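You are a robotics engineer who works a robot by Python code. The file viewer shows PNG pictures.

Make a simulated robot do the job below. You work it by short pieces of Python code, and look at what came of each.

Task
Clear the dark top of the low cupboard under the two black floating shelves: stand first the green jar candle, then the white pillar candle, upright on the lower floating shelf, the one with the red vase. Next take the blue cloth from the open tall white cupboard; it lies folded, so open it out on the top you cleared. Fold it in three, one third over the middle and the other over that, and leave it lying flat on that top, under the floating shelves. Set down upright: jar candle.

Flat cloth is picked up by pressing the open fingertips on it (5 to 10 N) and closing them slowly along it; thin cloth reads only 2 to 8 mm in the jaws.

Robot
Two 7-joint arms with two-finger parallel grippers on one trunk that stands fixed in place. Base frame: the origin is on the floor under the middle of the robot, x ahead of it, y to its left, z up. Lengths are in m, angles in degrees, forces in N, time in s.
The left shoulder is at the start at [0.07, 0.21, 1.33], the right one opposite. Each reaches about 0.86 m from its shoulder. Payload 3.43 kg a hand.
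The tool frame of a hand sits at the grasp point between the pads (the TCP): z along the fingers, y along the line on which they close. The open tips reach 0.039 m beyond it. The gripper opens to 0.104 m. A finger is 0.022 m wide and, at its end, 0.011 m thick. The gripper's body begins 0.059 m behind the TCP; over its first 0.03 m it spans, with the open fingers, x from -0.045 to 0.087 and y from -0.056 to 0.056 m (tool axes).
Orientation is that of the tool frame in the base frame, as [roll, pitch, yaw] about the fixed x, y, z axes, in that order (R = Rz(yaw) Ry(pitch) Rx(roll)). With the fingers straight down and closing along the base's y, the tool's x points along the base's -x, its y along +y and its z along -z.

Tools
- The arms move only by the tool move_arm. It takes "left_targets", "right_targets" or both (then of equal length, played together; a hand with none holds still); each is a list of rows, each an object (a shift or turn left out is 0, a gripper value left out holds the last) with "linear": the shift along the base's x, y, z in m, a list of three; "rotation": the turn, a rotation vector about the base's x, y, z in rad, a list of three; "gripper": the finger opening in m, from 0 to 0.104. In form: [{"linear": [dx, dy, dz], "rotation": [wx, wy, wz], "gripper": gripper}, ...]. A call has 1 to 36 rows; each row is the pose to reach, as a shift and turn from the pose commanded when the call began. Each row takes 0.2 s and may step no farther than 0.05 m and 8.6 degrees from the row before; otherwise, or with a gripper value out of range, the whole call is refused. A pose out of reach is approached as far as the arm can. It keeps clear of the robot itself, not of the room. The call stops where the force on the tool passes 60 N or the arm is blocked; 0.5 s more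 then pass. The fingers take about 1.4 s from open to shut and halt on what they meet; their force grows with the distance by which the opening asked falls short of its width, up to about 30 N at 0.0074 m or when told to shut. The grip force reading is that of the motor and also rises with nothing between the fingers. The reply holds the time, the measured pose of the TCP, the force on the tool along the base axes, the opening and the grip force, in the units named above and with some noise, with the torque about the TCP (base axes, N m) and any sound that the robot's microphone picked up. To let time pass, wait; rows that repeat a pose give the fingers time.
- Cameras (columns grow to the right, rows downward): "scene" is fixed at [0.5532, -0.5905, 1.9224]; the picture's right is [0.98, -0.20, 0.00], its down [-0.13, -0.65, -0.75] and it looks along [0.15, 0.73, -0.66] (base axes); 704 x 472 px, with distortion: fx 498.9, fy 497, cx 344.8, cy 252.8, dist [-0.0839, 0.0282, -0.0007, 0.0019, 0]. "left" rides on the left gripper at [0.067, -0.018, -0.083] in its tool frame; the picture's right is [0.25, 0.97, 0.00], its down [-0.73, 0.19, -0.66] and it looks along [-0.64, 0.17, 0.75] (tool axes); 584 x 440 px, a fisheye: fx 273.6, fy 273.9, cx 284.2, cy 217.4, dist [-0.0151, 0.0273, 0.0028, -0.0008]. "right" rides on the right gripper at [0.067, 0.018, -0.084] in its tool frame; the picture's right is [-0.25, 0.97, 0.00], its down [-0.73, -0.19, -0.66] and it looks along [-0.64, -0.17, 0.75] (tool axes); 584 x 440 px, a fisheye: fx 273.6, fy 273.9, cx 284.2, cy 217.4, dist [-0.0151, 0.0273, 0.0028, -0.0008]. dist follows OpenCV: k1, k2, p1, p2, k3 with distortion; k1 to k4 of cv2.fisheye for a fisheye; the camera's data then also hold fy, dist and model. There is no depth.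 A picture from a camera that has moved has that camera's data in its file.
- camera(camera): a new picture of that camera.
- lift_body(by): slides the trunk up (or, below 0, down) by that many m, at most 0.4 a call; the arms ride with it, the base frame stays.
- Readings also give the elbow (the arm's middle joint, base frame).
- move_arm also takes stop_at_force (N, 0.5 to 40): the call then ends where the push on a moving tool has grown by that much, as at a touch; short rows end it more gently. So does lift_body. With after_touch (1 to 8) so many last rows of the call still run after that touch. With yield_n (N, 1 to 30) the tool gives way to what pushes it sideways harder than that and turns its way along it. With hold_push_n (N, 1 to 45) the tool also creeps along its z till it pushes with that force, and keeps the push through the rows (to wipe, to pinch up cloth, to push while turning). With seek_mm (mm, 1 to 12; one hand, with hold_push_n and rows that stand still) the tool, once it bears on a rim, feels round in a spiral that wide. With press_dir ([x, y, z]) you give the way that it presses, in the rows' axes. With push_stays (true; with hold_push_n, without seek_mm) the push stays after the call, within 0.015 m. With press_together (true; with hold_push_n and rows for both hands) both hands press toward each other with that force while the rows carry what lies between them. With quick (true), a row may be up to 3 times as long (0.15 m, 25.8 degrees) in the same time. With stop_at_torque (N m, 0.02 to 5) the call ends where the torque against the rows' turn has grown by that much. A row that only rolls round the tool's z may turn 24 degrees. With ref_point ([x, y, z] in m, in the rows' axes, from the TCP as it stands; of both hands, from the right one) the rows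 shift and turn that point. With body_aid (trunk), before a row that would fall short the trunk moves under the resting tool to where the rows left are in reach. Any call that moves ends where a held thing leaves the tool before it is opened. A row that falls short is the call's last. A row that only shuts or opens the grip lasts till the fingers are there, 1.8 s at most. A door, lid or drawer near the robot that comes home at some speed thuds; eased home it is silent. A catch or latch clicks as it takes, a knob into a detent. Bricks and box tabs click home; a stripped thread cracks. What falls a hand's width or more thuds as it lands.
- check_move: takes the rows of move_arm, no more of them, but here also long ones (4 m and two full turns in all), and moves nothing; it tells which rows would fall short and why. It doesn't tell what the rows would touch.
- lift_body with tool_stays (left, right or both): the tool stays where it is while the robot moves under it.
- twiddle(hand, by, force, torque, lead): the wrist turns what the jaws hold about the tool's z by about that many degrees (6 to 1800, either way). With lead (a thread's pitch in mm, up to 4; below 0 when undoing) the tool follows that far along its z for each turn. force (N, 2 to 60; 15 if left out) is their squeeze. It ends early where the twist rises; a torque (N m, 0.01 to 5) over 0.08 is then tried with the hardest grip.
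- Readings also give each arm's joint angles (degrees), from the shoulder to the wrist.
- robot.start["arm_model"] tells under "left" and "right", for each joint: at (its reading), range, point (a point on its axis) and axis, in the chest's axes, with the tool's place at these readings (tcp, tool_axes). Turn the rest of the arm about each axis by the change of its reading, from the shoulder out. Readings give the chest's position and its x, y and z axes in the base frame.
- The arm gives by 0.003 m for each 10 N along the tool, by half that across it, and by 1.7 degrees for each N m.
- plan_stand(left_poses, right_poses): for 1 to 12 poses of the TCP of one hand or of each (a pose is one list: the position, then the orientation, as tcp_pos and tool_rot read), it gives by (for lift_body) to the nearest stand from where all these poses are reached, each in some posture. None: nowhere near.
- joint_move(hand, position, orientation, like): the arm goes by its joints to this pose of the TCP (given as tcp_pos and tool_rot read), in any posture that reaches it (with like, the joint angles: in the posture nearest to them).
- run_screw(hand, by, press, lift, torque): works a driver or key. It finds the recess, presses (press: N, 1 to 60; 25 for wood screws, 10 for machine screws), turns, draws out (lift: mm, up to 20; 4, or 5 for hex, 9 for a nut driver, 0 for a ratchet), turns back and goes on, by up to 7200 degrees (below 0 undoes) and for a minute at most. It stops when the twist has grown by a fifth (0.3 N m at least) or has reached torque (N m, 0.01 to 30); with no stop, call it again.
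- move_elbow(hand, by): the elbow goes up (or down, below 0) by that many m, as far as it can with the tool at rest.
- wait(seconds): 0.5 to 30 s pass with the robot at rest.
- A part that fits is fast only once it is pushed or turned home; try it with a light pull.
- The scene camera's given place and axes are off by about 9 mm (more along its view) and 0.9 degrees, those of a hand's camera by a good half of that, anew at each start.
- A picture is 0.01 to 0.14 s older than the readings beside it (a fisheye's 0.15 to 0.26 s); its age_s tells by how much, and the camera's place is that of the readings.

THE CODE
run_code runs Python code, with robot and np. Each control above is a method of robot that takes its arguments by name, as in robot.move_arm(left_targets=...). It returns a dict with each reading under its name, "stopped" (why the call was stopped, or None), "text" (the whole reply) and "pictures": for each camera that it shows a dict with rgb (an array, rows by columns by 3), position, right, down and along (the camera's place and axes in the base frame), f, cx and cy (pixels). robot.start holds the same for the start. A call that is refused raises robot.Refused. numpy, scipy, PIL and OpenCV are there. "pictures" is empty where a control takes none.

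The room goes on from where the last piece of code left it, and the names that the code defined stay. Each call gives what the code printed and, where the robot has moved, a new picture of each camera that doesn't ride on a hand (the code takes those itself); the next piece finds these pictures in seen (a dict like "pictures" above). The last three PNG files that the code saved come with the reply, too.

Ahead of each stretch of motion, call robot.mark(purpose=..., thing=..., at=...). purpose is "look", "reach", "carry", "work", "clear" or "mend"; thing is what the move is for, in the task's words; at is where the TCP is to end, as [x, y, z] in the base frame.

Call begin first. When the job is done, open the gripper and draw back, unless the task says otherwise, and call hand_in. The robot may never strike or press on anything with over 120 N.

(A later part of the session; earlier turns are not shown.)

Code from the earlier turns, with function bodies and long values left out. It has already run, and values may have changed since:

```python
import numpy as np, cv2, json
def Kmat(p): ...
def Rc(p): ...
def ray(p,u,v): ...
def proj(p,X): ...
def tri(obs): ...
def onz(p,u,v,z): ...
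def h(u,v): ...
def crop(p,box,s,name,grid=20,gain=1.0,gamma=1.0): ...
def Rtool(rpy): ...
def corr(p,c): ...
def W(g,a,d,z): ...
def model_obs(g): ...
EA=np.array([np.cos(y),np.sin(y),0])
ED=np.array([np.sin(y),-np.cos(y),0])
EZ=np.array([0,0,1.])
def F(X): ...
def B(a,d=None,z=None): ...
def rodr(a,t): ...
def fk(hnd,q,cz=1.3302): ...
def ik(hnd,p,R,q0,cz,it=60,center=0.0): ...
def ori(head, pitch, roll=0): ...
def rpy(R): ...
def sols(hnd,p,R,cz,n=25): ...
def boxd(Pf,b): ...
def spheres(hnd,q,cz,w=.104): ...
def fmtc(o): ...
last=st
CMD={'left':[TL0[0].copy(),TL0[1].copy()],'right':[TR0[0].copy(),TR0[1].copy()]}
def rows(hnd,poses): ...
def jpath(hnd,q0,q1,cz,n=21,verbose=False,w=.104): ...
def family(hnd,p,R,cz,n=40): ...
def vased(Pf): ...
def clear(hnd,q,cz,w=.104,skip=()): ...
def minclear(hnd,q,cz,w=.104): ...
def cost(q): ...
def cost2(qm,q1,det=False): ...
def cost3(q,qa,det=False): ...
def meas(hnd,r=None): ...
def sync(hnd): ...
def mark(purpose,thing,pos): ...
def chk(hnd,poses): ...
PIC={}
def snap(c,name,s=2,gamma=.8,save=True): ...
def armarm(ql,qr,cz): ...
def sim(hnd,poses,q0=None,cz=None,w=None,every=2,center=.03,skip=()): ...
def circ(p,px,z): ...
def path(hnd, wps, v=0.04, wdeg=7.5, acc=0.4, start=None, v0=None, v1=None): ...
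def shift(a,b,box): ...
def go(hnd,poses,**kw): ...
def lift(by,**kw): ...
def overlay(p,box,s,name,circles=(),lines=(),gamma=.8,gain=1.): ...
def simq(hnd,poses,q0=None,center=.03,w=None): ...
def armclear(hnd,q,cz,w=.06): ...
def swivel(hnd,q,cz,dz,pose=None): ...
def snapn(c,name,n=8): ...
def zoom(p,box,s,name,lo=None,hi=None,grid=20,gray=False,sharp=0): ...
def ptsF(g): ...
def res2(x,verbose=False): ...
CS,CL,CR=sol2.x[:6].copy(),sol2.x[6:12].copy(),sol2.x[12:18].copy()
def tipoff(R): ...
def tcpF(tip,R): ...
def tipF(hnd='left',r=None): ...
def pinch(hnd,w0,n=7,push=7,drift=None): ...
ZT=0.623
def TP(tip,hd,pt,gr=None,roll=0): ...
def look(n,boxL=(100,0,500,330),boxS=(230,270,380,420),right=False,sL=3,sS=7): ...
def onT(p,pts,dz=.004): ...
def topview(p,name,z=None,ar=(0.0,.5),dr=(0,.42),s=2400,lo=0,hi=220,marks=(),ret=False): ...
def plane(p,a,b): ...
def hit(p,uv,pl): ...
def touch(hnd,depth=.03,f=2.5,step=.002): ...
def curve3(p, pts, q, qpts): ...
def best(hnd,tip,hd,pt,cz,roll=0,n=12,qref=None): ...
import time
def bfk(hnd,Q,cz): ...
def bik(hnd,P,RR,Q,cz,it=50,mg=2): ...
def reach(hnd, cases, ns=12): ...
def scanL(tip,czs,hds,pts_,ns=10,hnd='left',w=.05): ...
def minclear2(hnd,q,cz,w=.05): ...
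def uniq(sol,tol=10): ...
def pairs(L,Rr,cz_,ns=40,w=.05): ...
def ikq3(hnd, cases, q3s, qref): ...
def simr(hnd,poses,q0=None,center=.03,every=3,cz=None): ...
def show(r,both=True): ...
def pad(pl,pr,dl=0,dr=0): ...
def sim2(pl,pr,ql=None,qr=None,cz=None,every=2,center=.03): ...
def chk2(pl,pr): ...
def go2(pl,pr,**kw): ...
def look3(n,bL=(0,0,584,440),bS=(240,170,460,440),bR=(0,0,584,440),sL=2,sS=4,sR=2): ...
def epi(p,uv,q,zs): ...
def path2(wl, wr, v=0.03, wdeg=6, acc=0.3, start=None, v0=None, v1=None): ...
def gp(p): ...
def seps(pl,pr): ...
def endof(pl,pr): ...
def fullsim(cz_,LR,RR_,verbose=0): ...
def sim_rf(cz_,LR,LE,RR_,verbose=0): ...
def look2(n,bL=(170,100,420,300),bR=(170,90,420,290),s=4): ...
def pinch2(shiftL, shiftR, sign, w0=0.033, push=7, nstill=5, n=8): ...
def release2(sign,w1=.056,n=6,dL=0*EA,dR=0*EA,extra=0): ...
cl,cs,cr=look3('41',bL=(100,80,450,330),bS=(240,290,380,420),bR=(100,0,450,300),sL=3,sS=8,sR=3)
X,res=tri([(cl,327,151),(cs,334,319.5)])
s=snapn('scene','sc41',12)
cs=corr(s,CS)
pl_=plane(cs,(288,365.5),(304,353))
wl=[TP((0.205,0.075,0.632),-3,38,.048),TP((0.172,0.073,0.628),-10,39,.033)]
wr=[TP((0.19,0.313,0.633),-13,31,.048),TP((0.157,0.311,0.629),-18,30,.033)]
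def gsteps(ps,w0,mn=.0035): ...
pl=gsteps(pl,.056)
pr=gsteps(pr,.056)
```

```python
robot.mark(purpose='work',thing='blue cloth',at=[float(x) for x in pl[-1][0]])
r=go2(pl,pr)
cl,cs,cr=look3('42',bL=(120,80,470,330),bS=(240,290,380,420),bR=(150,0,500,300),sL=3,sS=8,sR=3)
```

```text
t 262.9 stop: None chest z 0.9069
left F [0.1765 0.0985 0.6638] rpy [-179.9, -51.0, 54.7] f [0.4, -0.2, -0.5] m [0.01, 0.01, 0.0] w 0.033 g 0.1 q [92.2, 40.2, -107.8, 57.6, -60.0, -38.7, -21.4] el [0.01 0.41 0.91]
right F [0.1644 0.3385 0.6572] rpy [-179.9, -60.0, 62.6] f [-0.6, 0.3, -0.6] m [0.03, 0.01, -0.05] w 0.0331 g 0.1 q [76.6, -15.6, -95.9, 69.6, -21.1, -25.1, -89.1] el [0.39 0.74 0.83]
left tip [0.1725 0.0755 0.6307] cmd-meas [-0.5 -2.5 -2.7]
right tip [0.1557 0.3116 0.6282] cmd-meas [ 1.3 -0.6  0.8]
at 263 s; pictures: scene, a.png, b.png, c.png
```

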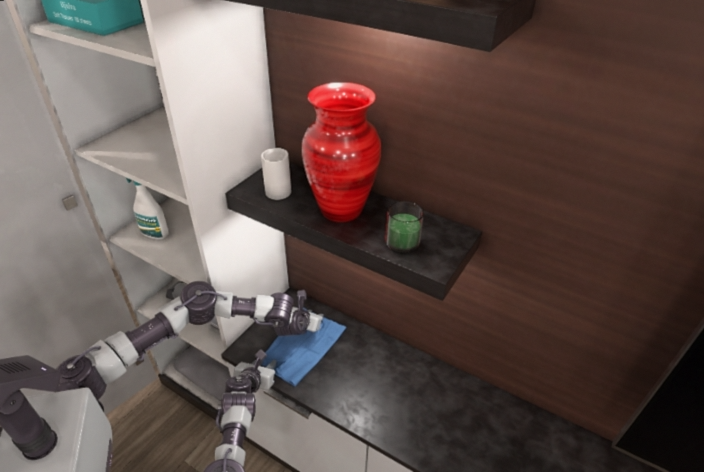

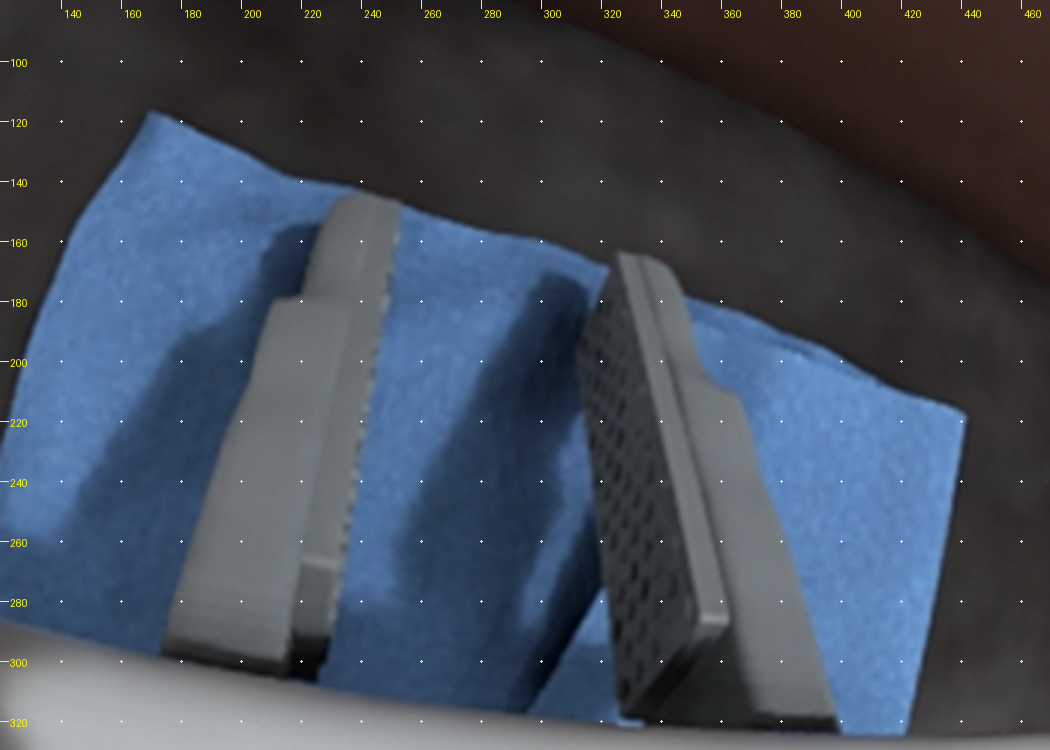

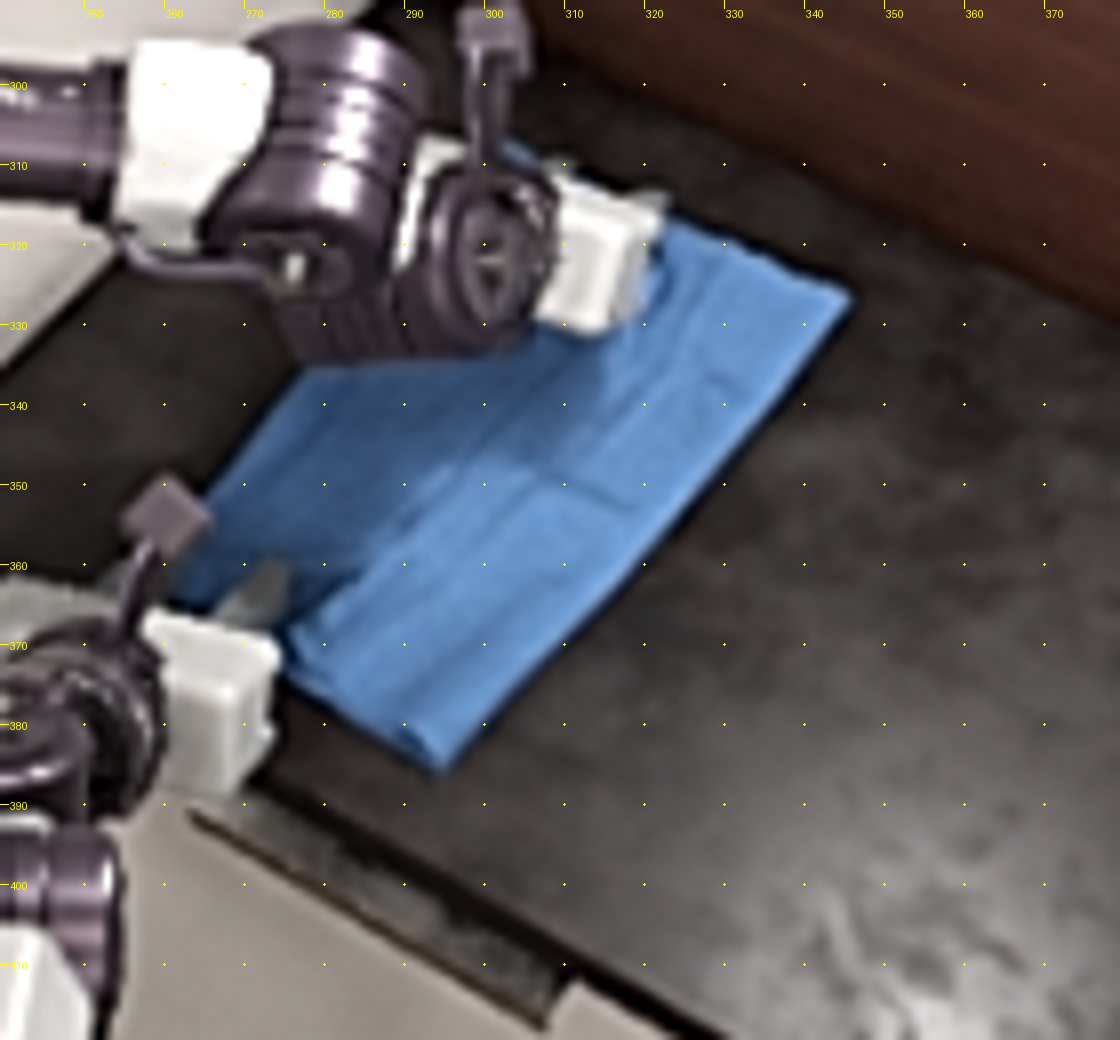

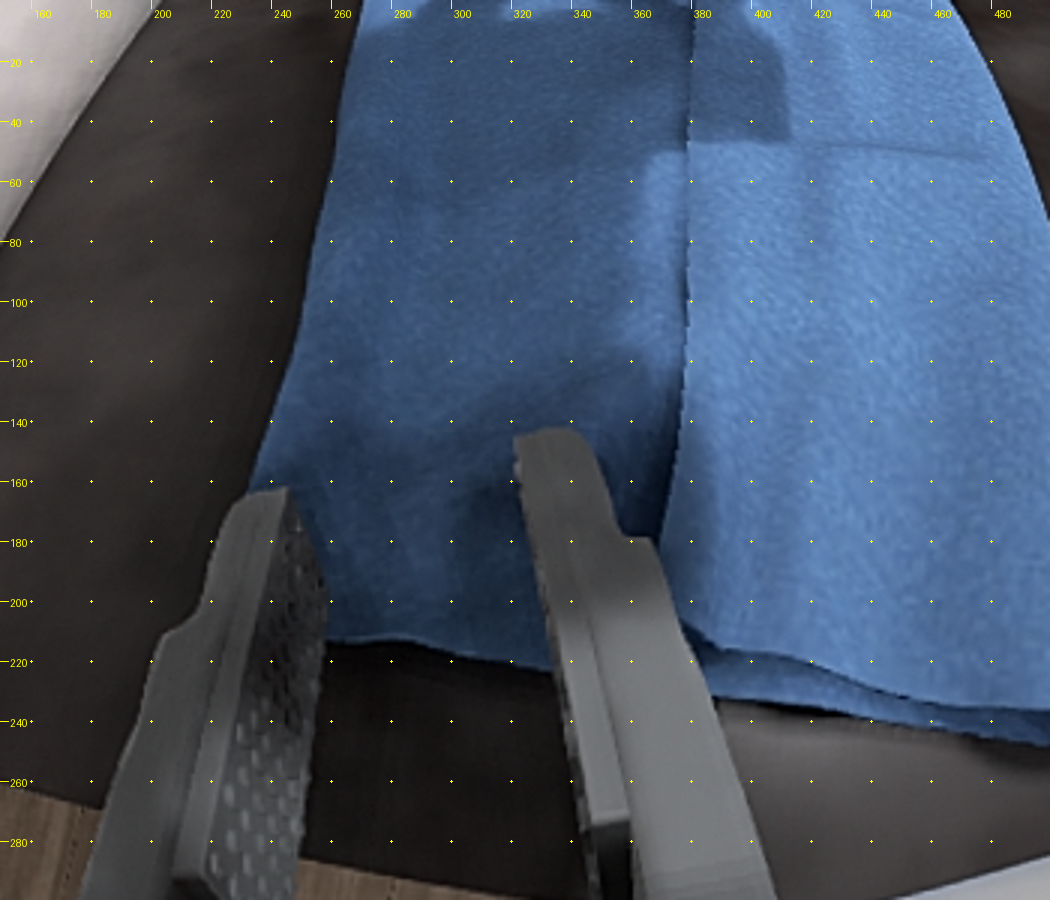

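```python
topview(cr,'a.png',z=ZT+.008,ar=(.08,.31),dr=(.1,.37),s=4000,lo=10,hi=190)
topview(cl,'b.png',z=ZT+.008,ar=(.08,.31),dr=(.03,.17),s=4000,lo=10,hi=190)
print('flap edge',onT(cr,[(370,180),(378,120),(379,50),(381,5)],.012),onT(cl,[(297,316),(321,276)],.012))
print('left edge',onT(cr,[(232,163),(248,112),(261,50),(270,0)],.006),onT(cl,[(170,116),(145,153),(127,200),(119,230),(215,137),(298,159)],.008))
print('fold',onT(cl,[(442,217),(421,323)],.008),onT(cr,[(500,73),(468,0)],.008))
qL=np.array(last['left_joint angles']); qR=np.array(last['right_joint angles']); cz0=last['chest position'][2]
for cz_ in (cz0,.96,.99):
  for hd,pt in((-16,40),(-20,42),(-20,48)):
    ql,_=ik('left',CMD['left'][0]+EZ*(cz_-cz0),CMD['left'][1],qL,cz_); qr,_=ik('right',CMD['right'][0]+EZ*(cz_-cz0),CMD['right'][1],qR,cz_)
    S={h_:[CMD[h_][0]+EZ*(cz_-cz0),CMD[h_][1]] for h_ in CMD}
    pl,pr=path2([TP((0.122,0.075,0.62),hd,pt)],[TP((0.133,0.305,0.622),-24,29)],v=.02,start=S)
    print(cz_,hd,pt,end=' '); ql,qr=sim2(pl,pr,ql,qr,cz_,every=0,center=0); print('     ',ql.round(0),qr.round(0))
```

```text
flap edge [[0.198 0.311]
 [0.201 0.274]
 [0.202 0.211]
 [0.206 0.145]] [[0.203 0.139]
 [0.208 0.116]]
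left edge [[0.121 0.304]
 [0.121 0.266]
 [0.114 0.201]
 [0.102 0.115]] [[0.099 0.061]
 [0.096 0.086]
 [0.098 0.114]
 [0.1   0.13 ]
 [0.13  0.064]
 [0.177 0.058]]
fold [[0.284 0.053]
 [0.286 0.125]] [[0.291 0.212]
 [0.291 0.107]]
0.9069 -16 40 worst clrL clrR arms eL eR [-2. 33. 34.  0.  0.]
      [  91.   43. -107.   57.  -62.  -39.  -18.] [ 76. -18. -98.  63. -18. -16. -94.]
0.9069 -20 42 worst clrL clrR arms eL eR [ 9. 33. 35.  0.  0.]
      [  90.   40. -106.   50.  -65.  -36.  -17.] [ 76. -18. -98.  63. -18. -16. -94.]
0.9069 -20 48 worst clrL clrR arms eL eR [12. 33. 37.  0.  0.]
      [  91.   39. -104.   43.  -66.  -29.  -22.] [ 76. -18. -98.  63. -18. -16. -94.]
0.96 -16 40 worst clrL clrR arms eL eR [ 4. 33. 34.  0.  0.]
      [  85.   41. -109.   53.  -55.  -38.  -19.] [  70.  -20. -102.   57.  -12.  -13.  -97.]
0.96 -20 42 worst clrL clrR arms eL eR [14. 33. 35.  0.  0.]
      [  84.   38. -107.   46.  -59.  -36.  -18.] [  70.  -20. -102.   57.  -12.  -13.  -97.]
0.96 -20 48 worst clrL clrR arms eL eR [14. 33. 36.  0.  0.]
      [  85.   37. -105.   39.  -60.  -28.  -23.] [  70.  -20. -102.   57.  -12.  -13.  -97.]
0.99 -16 40 worst clrL clrR arms eL eR [10. 33. 34.  0.  0.]
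      [  81.   40. -109.   50.  -51.  -38.  -19.] [  66.  -21. -103.   52.  -10.  -11. -102.]
0.99 -20 42 worst clrL clrR arms eL eR [14. 33. 34.  0.  0.]
      [  81.   36. -107.   42.  -55.  -35.  -19.] [  66.  -21. -103.   52.  -10.  -11. -102.]
0.99 -20 48 worst clrL clrR arms eL eR [14. 33. 36.  0.  0.]
      [  81.   35. -106.   36.  -56.  -27.  -24.] [  66.  -21. -103.   52.  -10.  -11. -102.]
at 263 s; pictures: a.png, b.png
```

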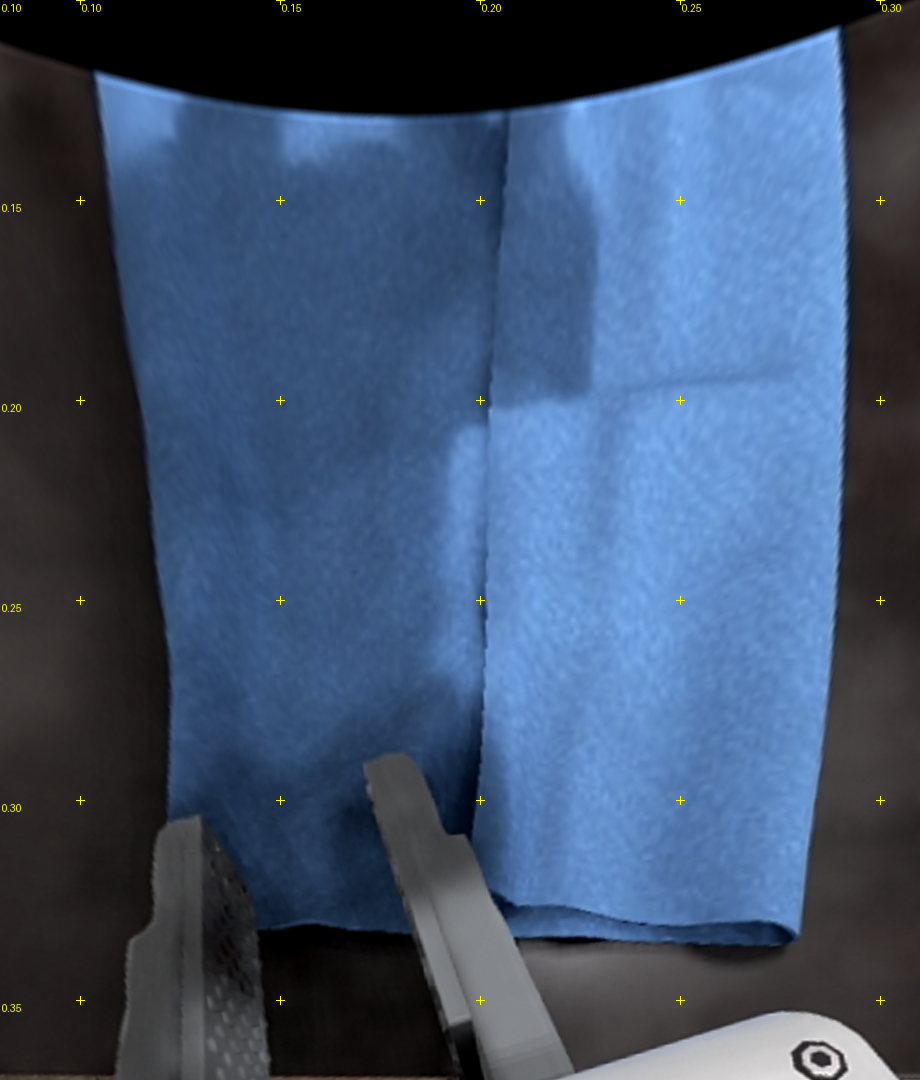

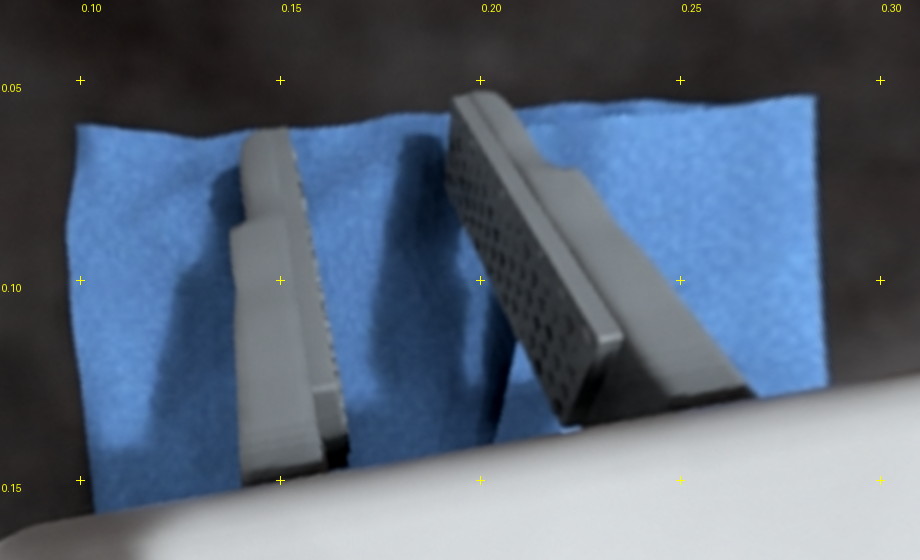

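```python
for h_ in CMD: CMD[h_][0]=meas(h_)[0]
for hd,pt in((-22,44),(-22,48),(-24,46)):
    pl,pr=path2([TP((0.158,0.078,0.645),-16,41),TP((0.122,0.081,0.643),hd,pt),TP((0.116,0.081,0.626),hd,pt)],[TP((0.149,0.309,0.642),-19,30),TP((0.134,0.306,0.642),-20,30),TP((0.131,0.305,0.628),-20,30)],v=.013,wdeg=4)
    ql,qr=sim2(pl,pr,every=0,center=0); print(ql.round(0),qr.round(0),fmtc(clear('left',ql,cz0,.033)))
    pl2,pr2=path2([TP((0.145,0.076,0.652),-18,44),TP((0.19,0.075,0.675),-8,41),TP((0.248,0.076,0.64),4,39)],[TP((0.156,0.30,0.65),-18,30),TP((0.187,0.30,0.665),-15,31),TP((0.228,0.301,0.64),-11,32)],v=.013,wdeg=4,start=endof(pl,pr))
    sim2(pl2,pr2,ql,qr,every=0,center=0)
```

```text
worst clrL clrR arms eL eR [ 8. 41. 37.  0.  0.]
[  91.   40. -104.   49.  -69.  -35.  -16.] [ 76. -19. -96.  65. -21. -22. -90.] upper:13(side) fore:8(side) wrist:77(low) hand:61(low) fing:8(low)
worst clrL clrR arms eL eR [ 9. 43. 22.  0.  0.]
worst clrL clrR arms eL eR [10. 41. 37.  0.  0.]
[  92.   39. -103.   45.  -69.  -30.  -20.] [ 76. -19. -96.  65. -21. -22. -90.] upper:14(side) fore:10(side) wrist:85(low) hand:66(low) fing:8(low)
worst clrL clrR arms eL eR [11. 43. 22.  0.  0.]
worst clrL clrR arms eL eR [14. 41. 37.  0.  0.]
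[  91.   38. -104.   44.  -70.  -33.  -17.] [ 76. -19. -96.  65. -21. -22. -90.] upper:17(side) fore:16(side) wrist:81(low) hand:63(low) fing:8(low)
worst clrL clrR arms eL eR [16. 43. 22.  0.  0.]
at 263 s; pictures: none, as the robot has not moved
```

```python
pl,pr=path2([TP((0.158,0.078,0.645),-16,41),TP((0.123,0.081,0.643),-23,46),TP((0.117,0.081,0.627),-23,46)],[TP((0.149,0.309,0.642),-19,30),TP((0.134,0.306,0.642),-20,30),TP((0.131,0.305,0.629),-20,30)],v=.013,wdeg=4)
robot.mark(purpose='reach',thing='blue cloth',at=[float(x) for x in pl[-1][0]])
r=go2(pl,pr)
cl,cr=look2('43',bL=(170,100,420,300),bR=(170,90,420,290))
for hnd in('left','right'):
    t,R=meas(hnd); y=R[:,1]*np.sign(R[:,1]@EA); print(hnd,[F(t+R@[-.0105,0,.032]+s_*y*last[hnd+'_width']/2).round(4).tolist() for s_ in(-1,1)])
```

```text
t 265.0 stop: None chest z 0.9069
left F [0.1236 0.0968 0.6606] rpy [-179.7, -43.9, 67.7] f [0.1, -0.3, 0.4] m [0.01, 0.01, 0.04] w 0.033 g 0.1 q [91.6, 39.3, -103.1, 46.7, -70.2, -33.5, -17.0] el [0.02 0.41 0.91]
right F [0.1415 0.3316 0.6587] rpy [-179.3, -60.1, 64.2] f [-0.6, 0.1, -0.8] m [0.01, -0.03, 0.0] w 0.0331 g 0.1 q [76.5, -18.8, -96.0, 66.3, -20.9, -23.0, -89.8] el [0.37 0.73 0.83]
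left tip [0.1159 0.0792 0.6249] cmd-meas [0.9 1.9 2.1]
right tip [0.1317 0.3051 0.6297] cmd-meas [-0.8 -0.  -0.7]
left [[0.1025, 0.0898, 0.6303], [0.1329, 0.0769, 0.6302]]
right [[0.1181, 0.3162, 0.6337], [0.1492, 0.3049, 0.6335]]
at 265 s; pictures: scene, a.png, b.png
```

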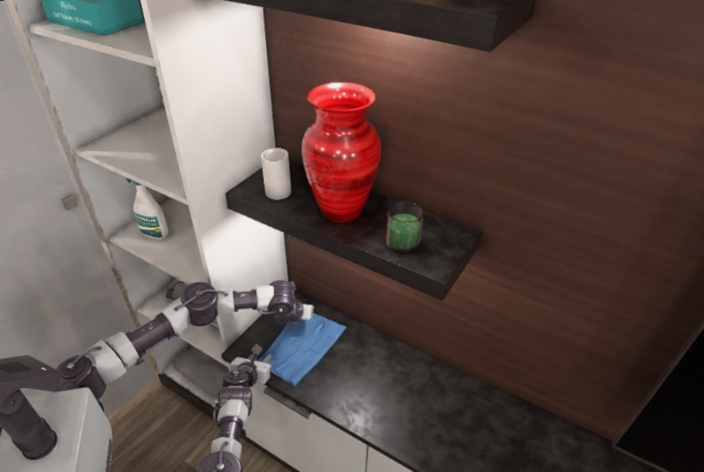

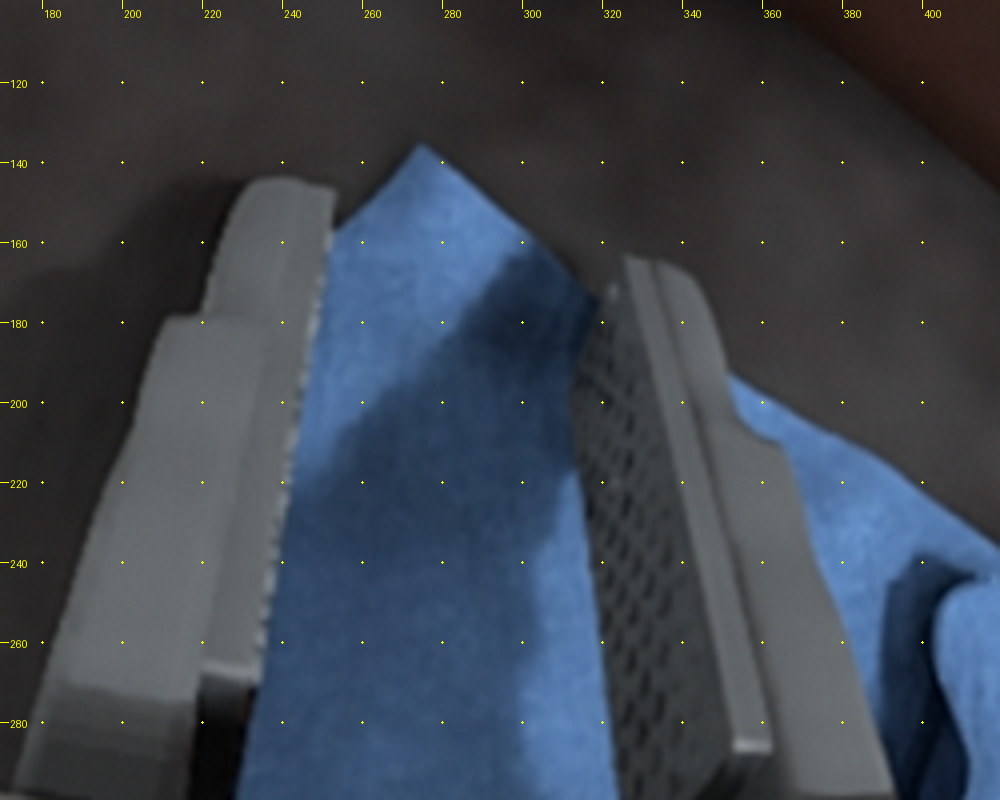

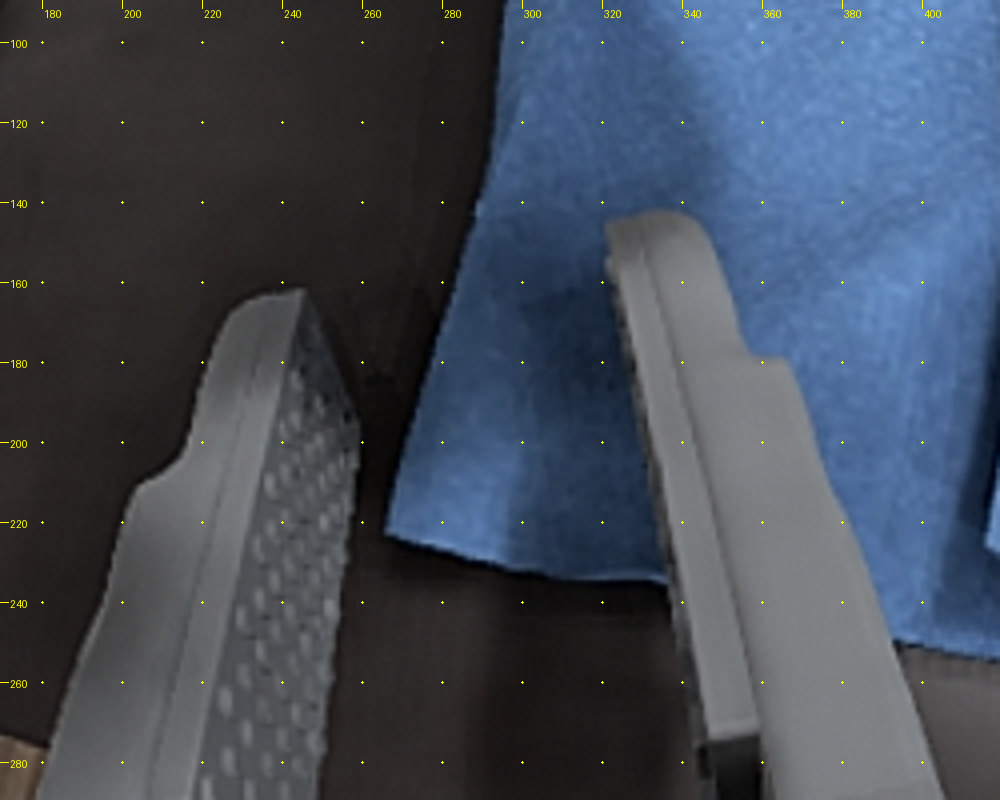

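```python
robot.mark(purpose='reach',thing='blue cloth',at=[float(x) for x in meas('left')[0]+EA*.014-EZ*.006])
r=pinch2(ED*.003,EA*.004+ED*.001,+1,nstill=6)
cl,cr=look2('44',bL=(170,100,470,320),bR=(170,20,470,290),s=3)
for hnd in('left','right'):
    t,R=meas(hnd); print(hnd,F(t+R@[-.0105,0,.032]))
```

```text
t 268.4 stop: None chest z 0.9065
left F [0.1368 0.0941 0.6519] rpy [-179.9, -44.3, 67.9] f [-0.7, 0.2, 6.9] m [0.04, 0.01, 0.02] w 0.003 g 7.5 q [89.9, 36.1, -103.2, 41.5, -67.8, -32.8, -18.7] el [0.04 0.41 0.9 ]
right F [0.1595 0.3256 0.6489] rpy [179.9, -60.9, 64.9] f [0.7, 0.6, 6.6] m [0.09, -0.03, 0.0] w 0.004 g 6.6 q [75.5, -17.7, -97.3, 64.0, -18.3, -20.0, -92.0] el [0.38 0.73 0.82]
left tip [0.1291 0.0763 0.6163] cmd-meas [0. 0. 0.]
right tip [0.1497 0.2986 0.6203] cmd-meas [0. 0. 0.]
left [0.1309 0.0805 0.6217]
right [0.1517 0.3041 0.6242]
at 268 s; pictures: scene, a.png, b.png
```

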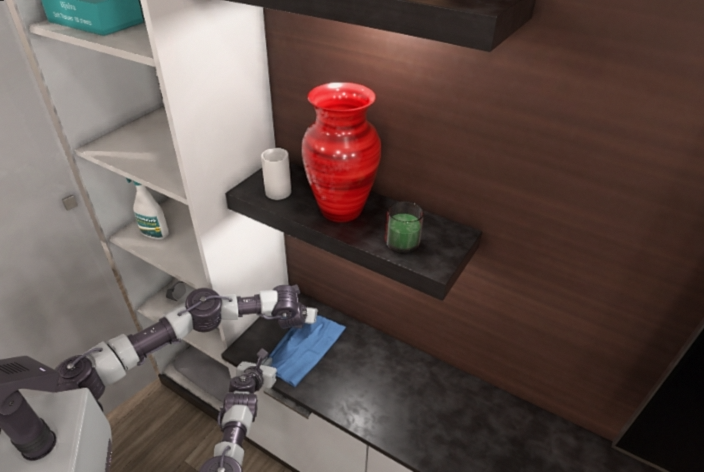

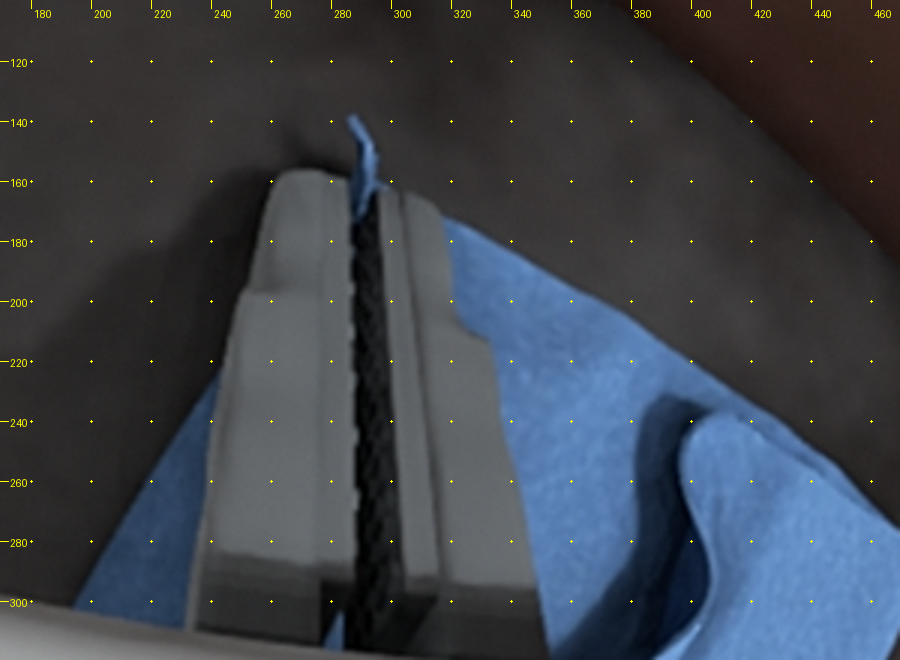

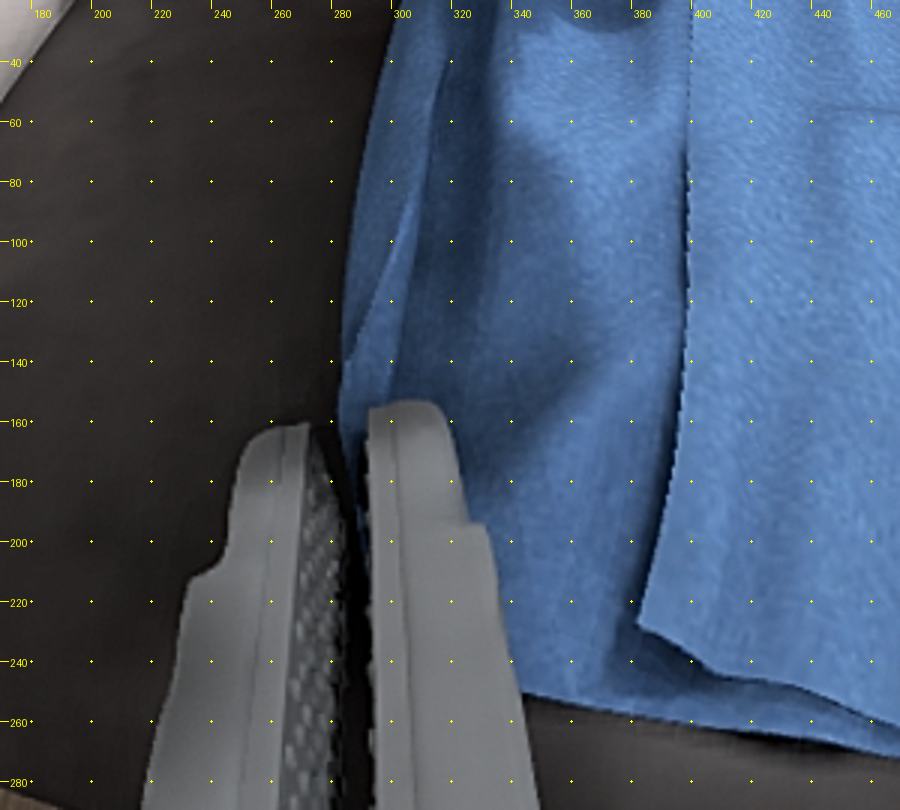

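```python
time.sleep(1.0)
rr=robot.camera(camera='right'); print({k:v for k,v in rr.items() if 'width' in k or 'gripper' in k or k=='clock'}, rr['pictures']['right'].get('age_s'), rr['text'][:400])
r=snapn('right','r45',6); zoom(r,(230,100,380,290),7,'a.png',lo=0,hi=170,sharp=.8,grid=10)
```

```text
{} 0.212 taken
at 268 s; pictures: a.png
```

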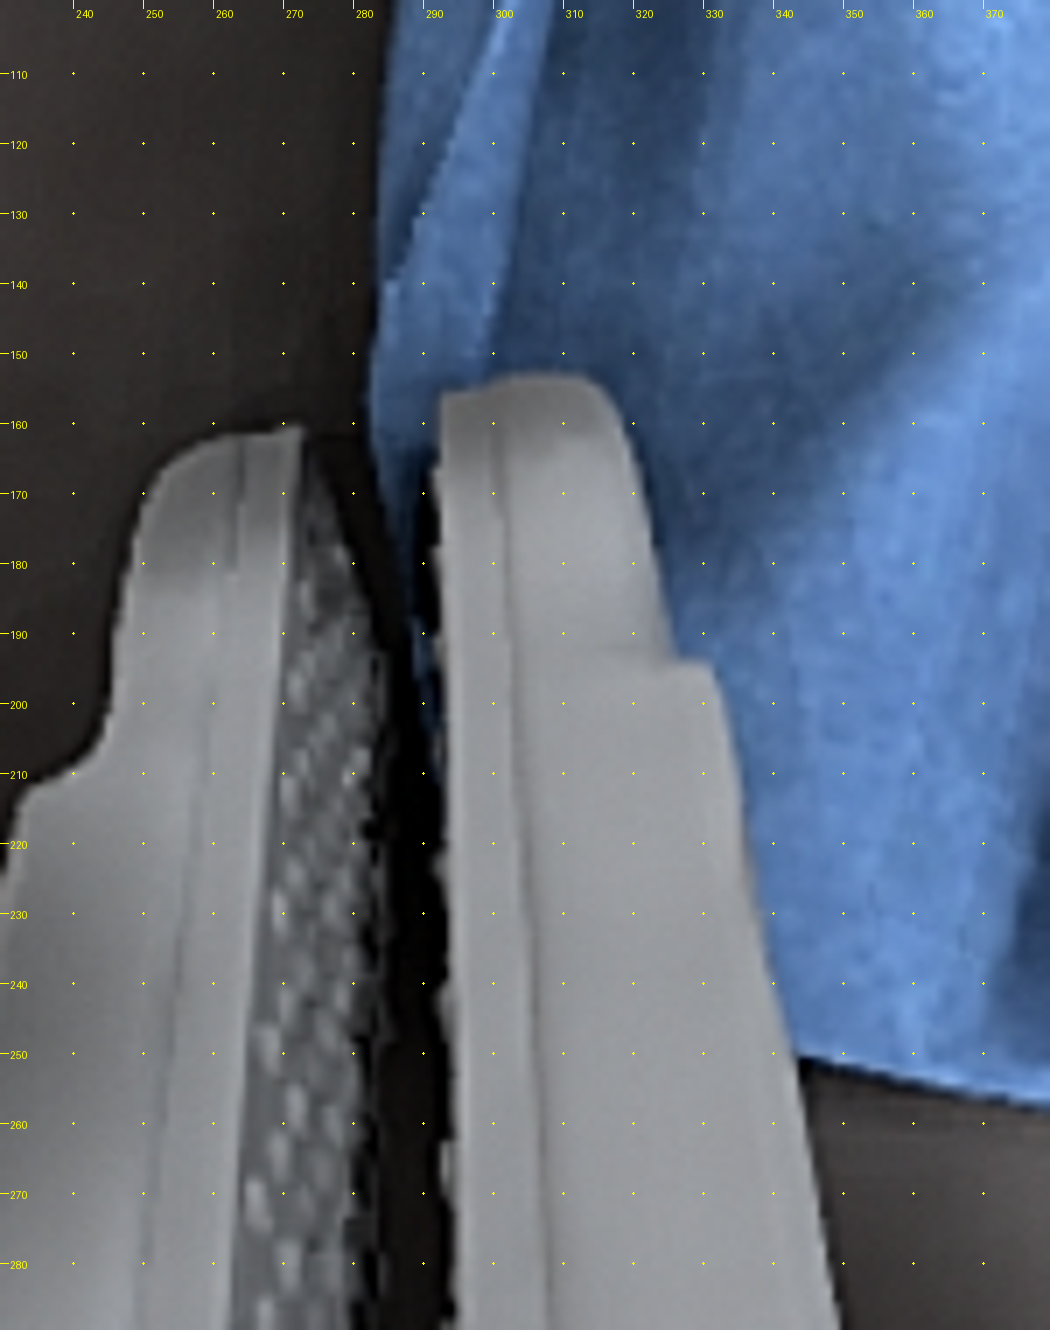

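```python
r=robot.wait(seconds=0.5); show(r)
r=snapn('right','r45',6); zoom(r,(230,100,380,290),7,'a.png',lo=0,hi=170,sharp=.8,grid=10)
```

```text
t 268.9 stop: None chest z 0.9065
left F [0.1368 0.0941 0.6519] rpy [-179.9, -44.3, 67.9] f [-2.9, 0.4, 7.3] m [0.03, 0.07, -0.02] w 0.003 g 7.2 q [89.9, 36.1, -103.2, 41.5, -67.8, -32.8, -18.7] el [0.04 0.41 0.9 ]
right F [0.1595 0.3257 0.649 ] rpy [179.9, -60.9, 64.9] f [0.1, 1.2, 6.6] m [0.07, -0.06, 0.01] w 0.004 g 7.2 q [75.5, -17.7, -97.4, 64.1, -18.3, -20.1, -92.0] el [0.38 0.73 0.82]
['left_mean force: [-1.76, -0.13, 6.99]', 'right_mean force: [0.17, 1.31, 6.34]']
at 269 s; pictures: scene, a.png
```

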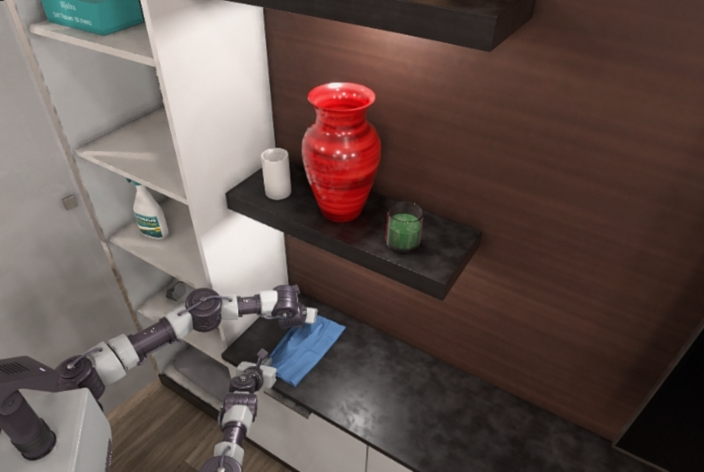

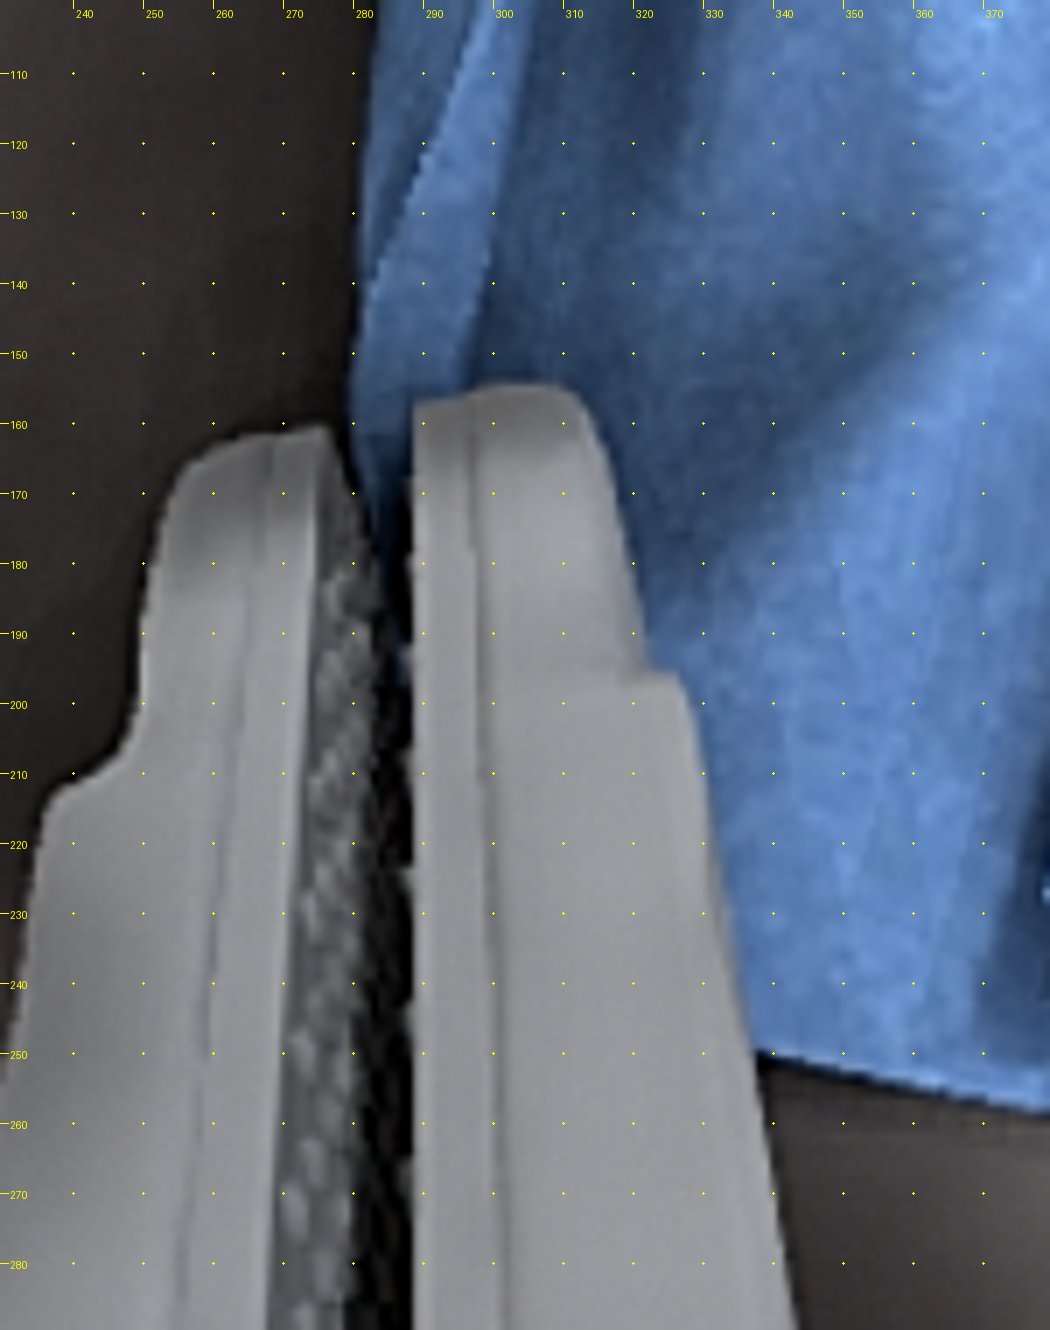

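```python
for h_ in CMD: CMD[h_][0]=meas(h_)[0]
wl=[TP((0.140,0.0765,0.645),-21,45),TP((0.19,0.0755,0.673),-9,42),TP((0.235,0.0755,0.657),1,40),TP((0.249,0.0755,0.640),4,39)]
wr=[TP((0.156,0.2975,0.639),-19,30),TP((0.186,0.2965,0.656),-16,31),TP((0.212,0.296,0.650),-13,32),TP((0.222,0.296,0.641),-12,32)]
pl,pr=path2(wl,wr,v=.014,wdeg=4); print(len(pl),seps([CMD['left']],[CMD['right']]),seps(pl,pr)); sim2(pl,pr,center=0,every=0)
robot.mark(purpose='work',thing='blue cloth',at=[float(x) for x in pl[-1][0]])
r=go2(pl,pr)
cl,cs,cr=look3('46',bL=(100,80,450,330),bS=(240,290,380,420),bR=(100,0,450,300),sL=3,sS=8,sR=3)
```

```text
14 [0.227] [0.226 0.226 0.225 0.224 0.224 0.224 0.224 0.223 0.223 0.223 0.223 0.223 0.223 0.223]
worst clrL clrR arms eL eR [19. 35. 17.  0.  0.]
t 272.2 stop: None chest z 0.9061
left F [0.2485 0.0987 0.6706] rpy [180.0, -50.8, 40.7] f [-0.5, -0.3, 0.3] m [0.01, -0.02, 0.06] w 0.003 g 7.4 q [92.2, 37.2, -107.5, 56.1, -50.0, -33.6, -35.6] el [0.03 0.41 0.91]
right F [0.2292 0.3236 0.6692] rpy [-179.9, -58.2, 57.1] f [-0.2, 0.1, 0.0] m [0.0, 0.01, -0.01] w 0.004 g 6.6 q [79.0, -12.9, -93.8, 66.2, -24.9, -23.5, -86.7] el [0.41 0.74 0.84]
left tip [0.2502 0.0755 0.6374] cmd-meas [-1.1  0.1  2.5]
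right tip [0.2233 0.2969 0.6393] cmd-meas [-1.5 -0.9  1.8]
at 272 s; pictures: scene, a.png, b.png, c.png
```

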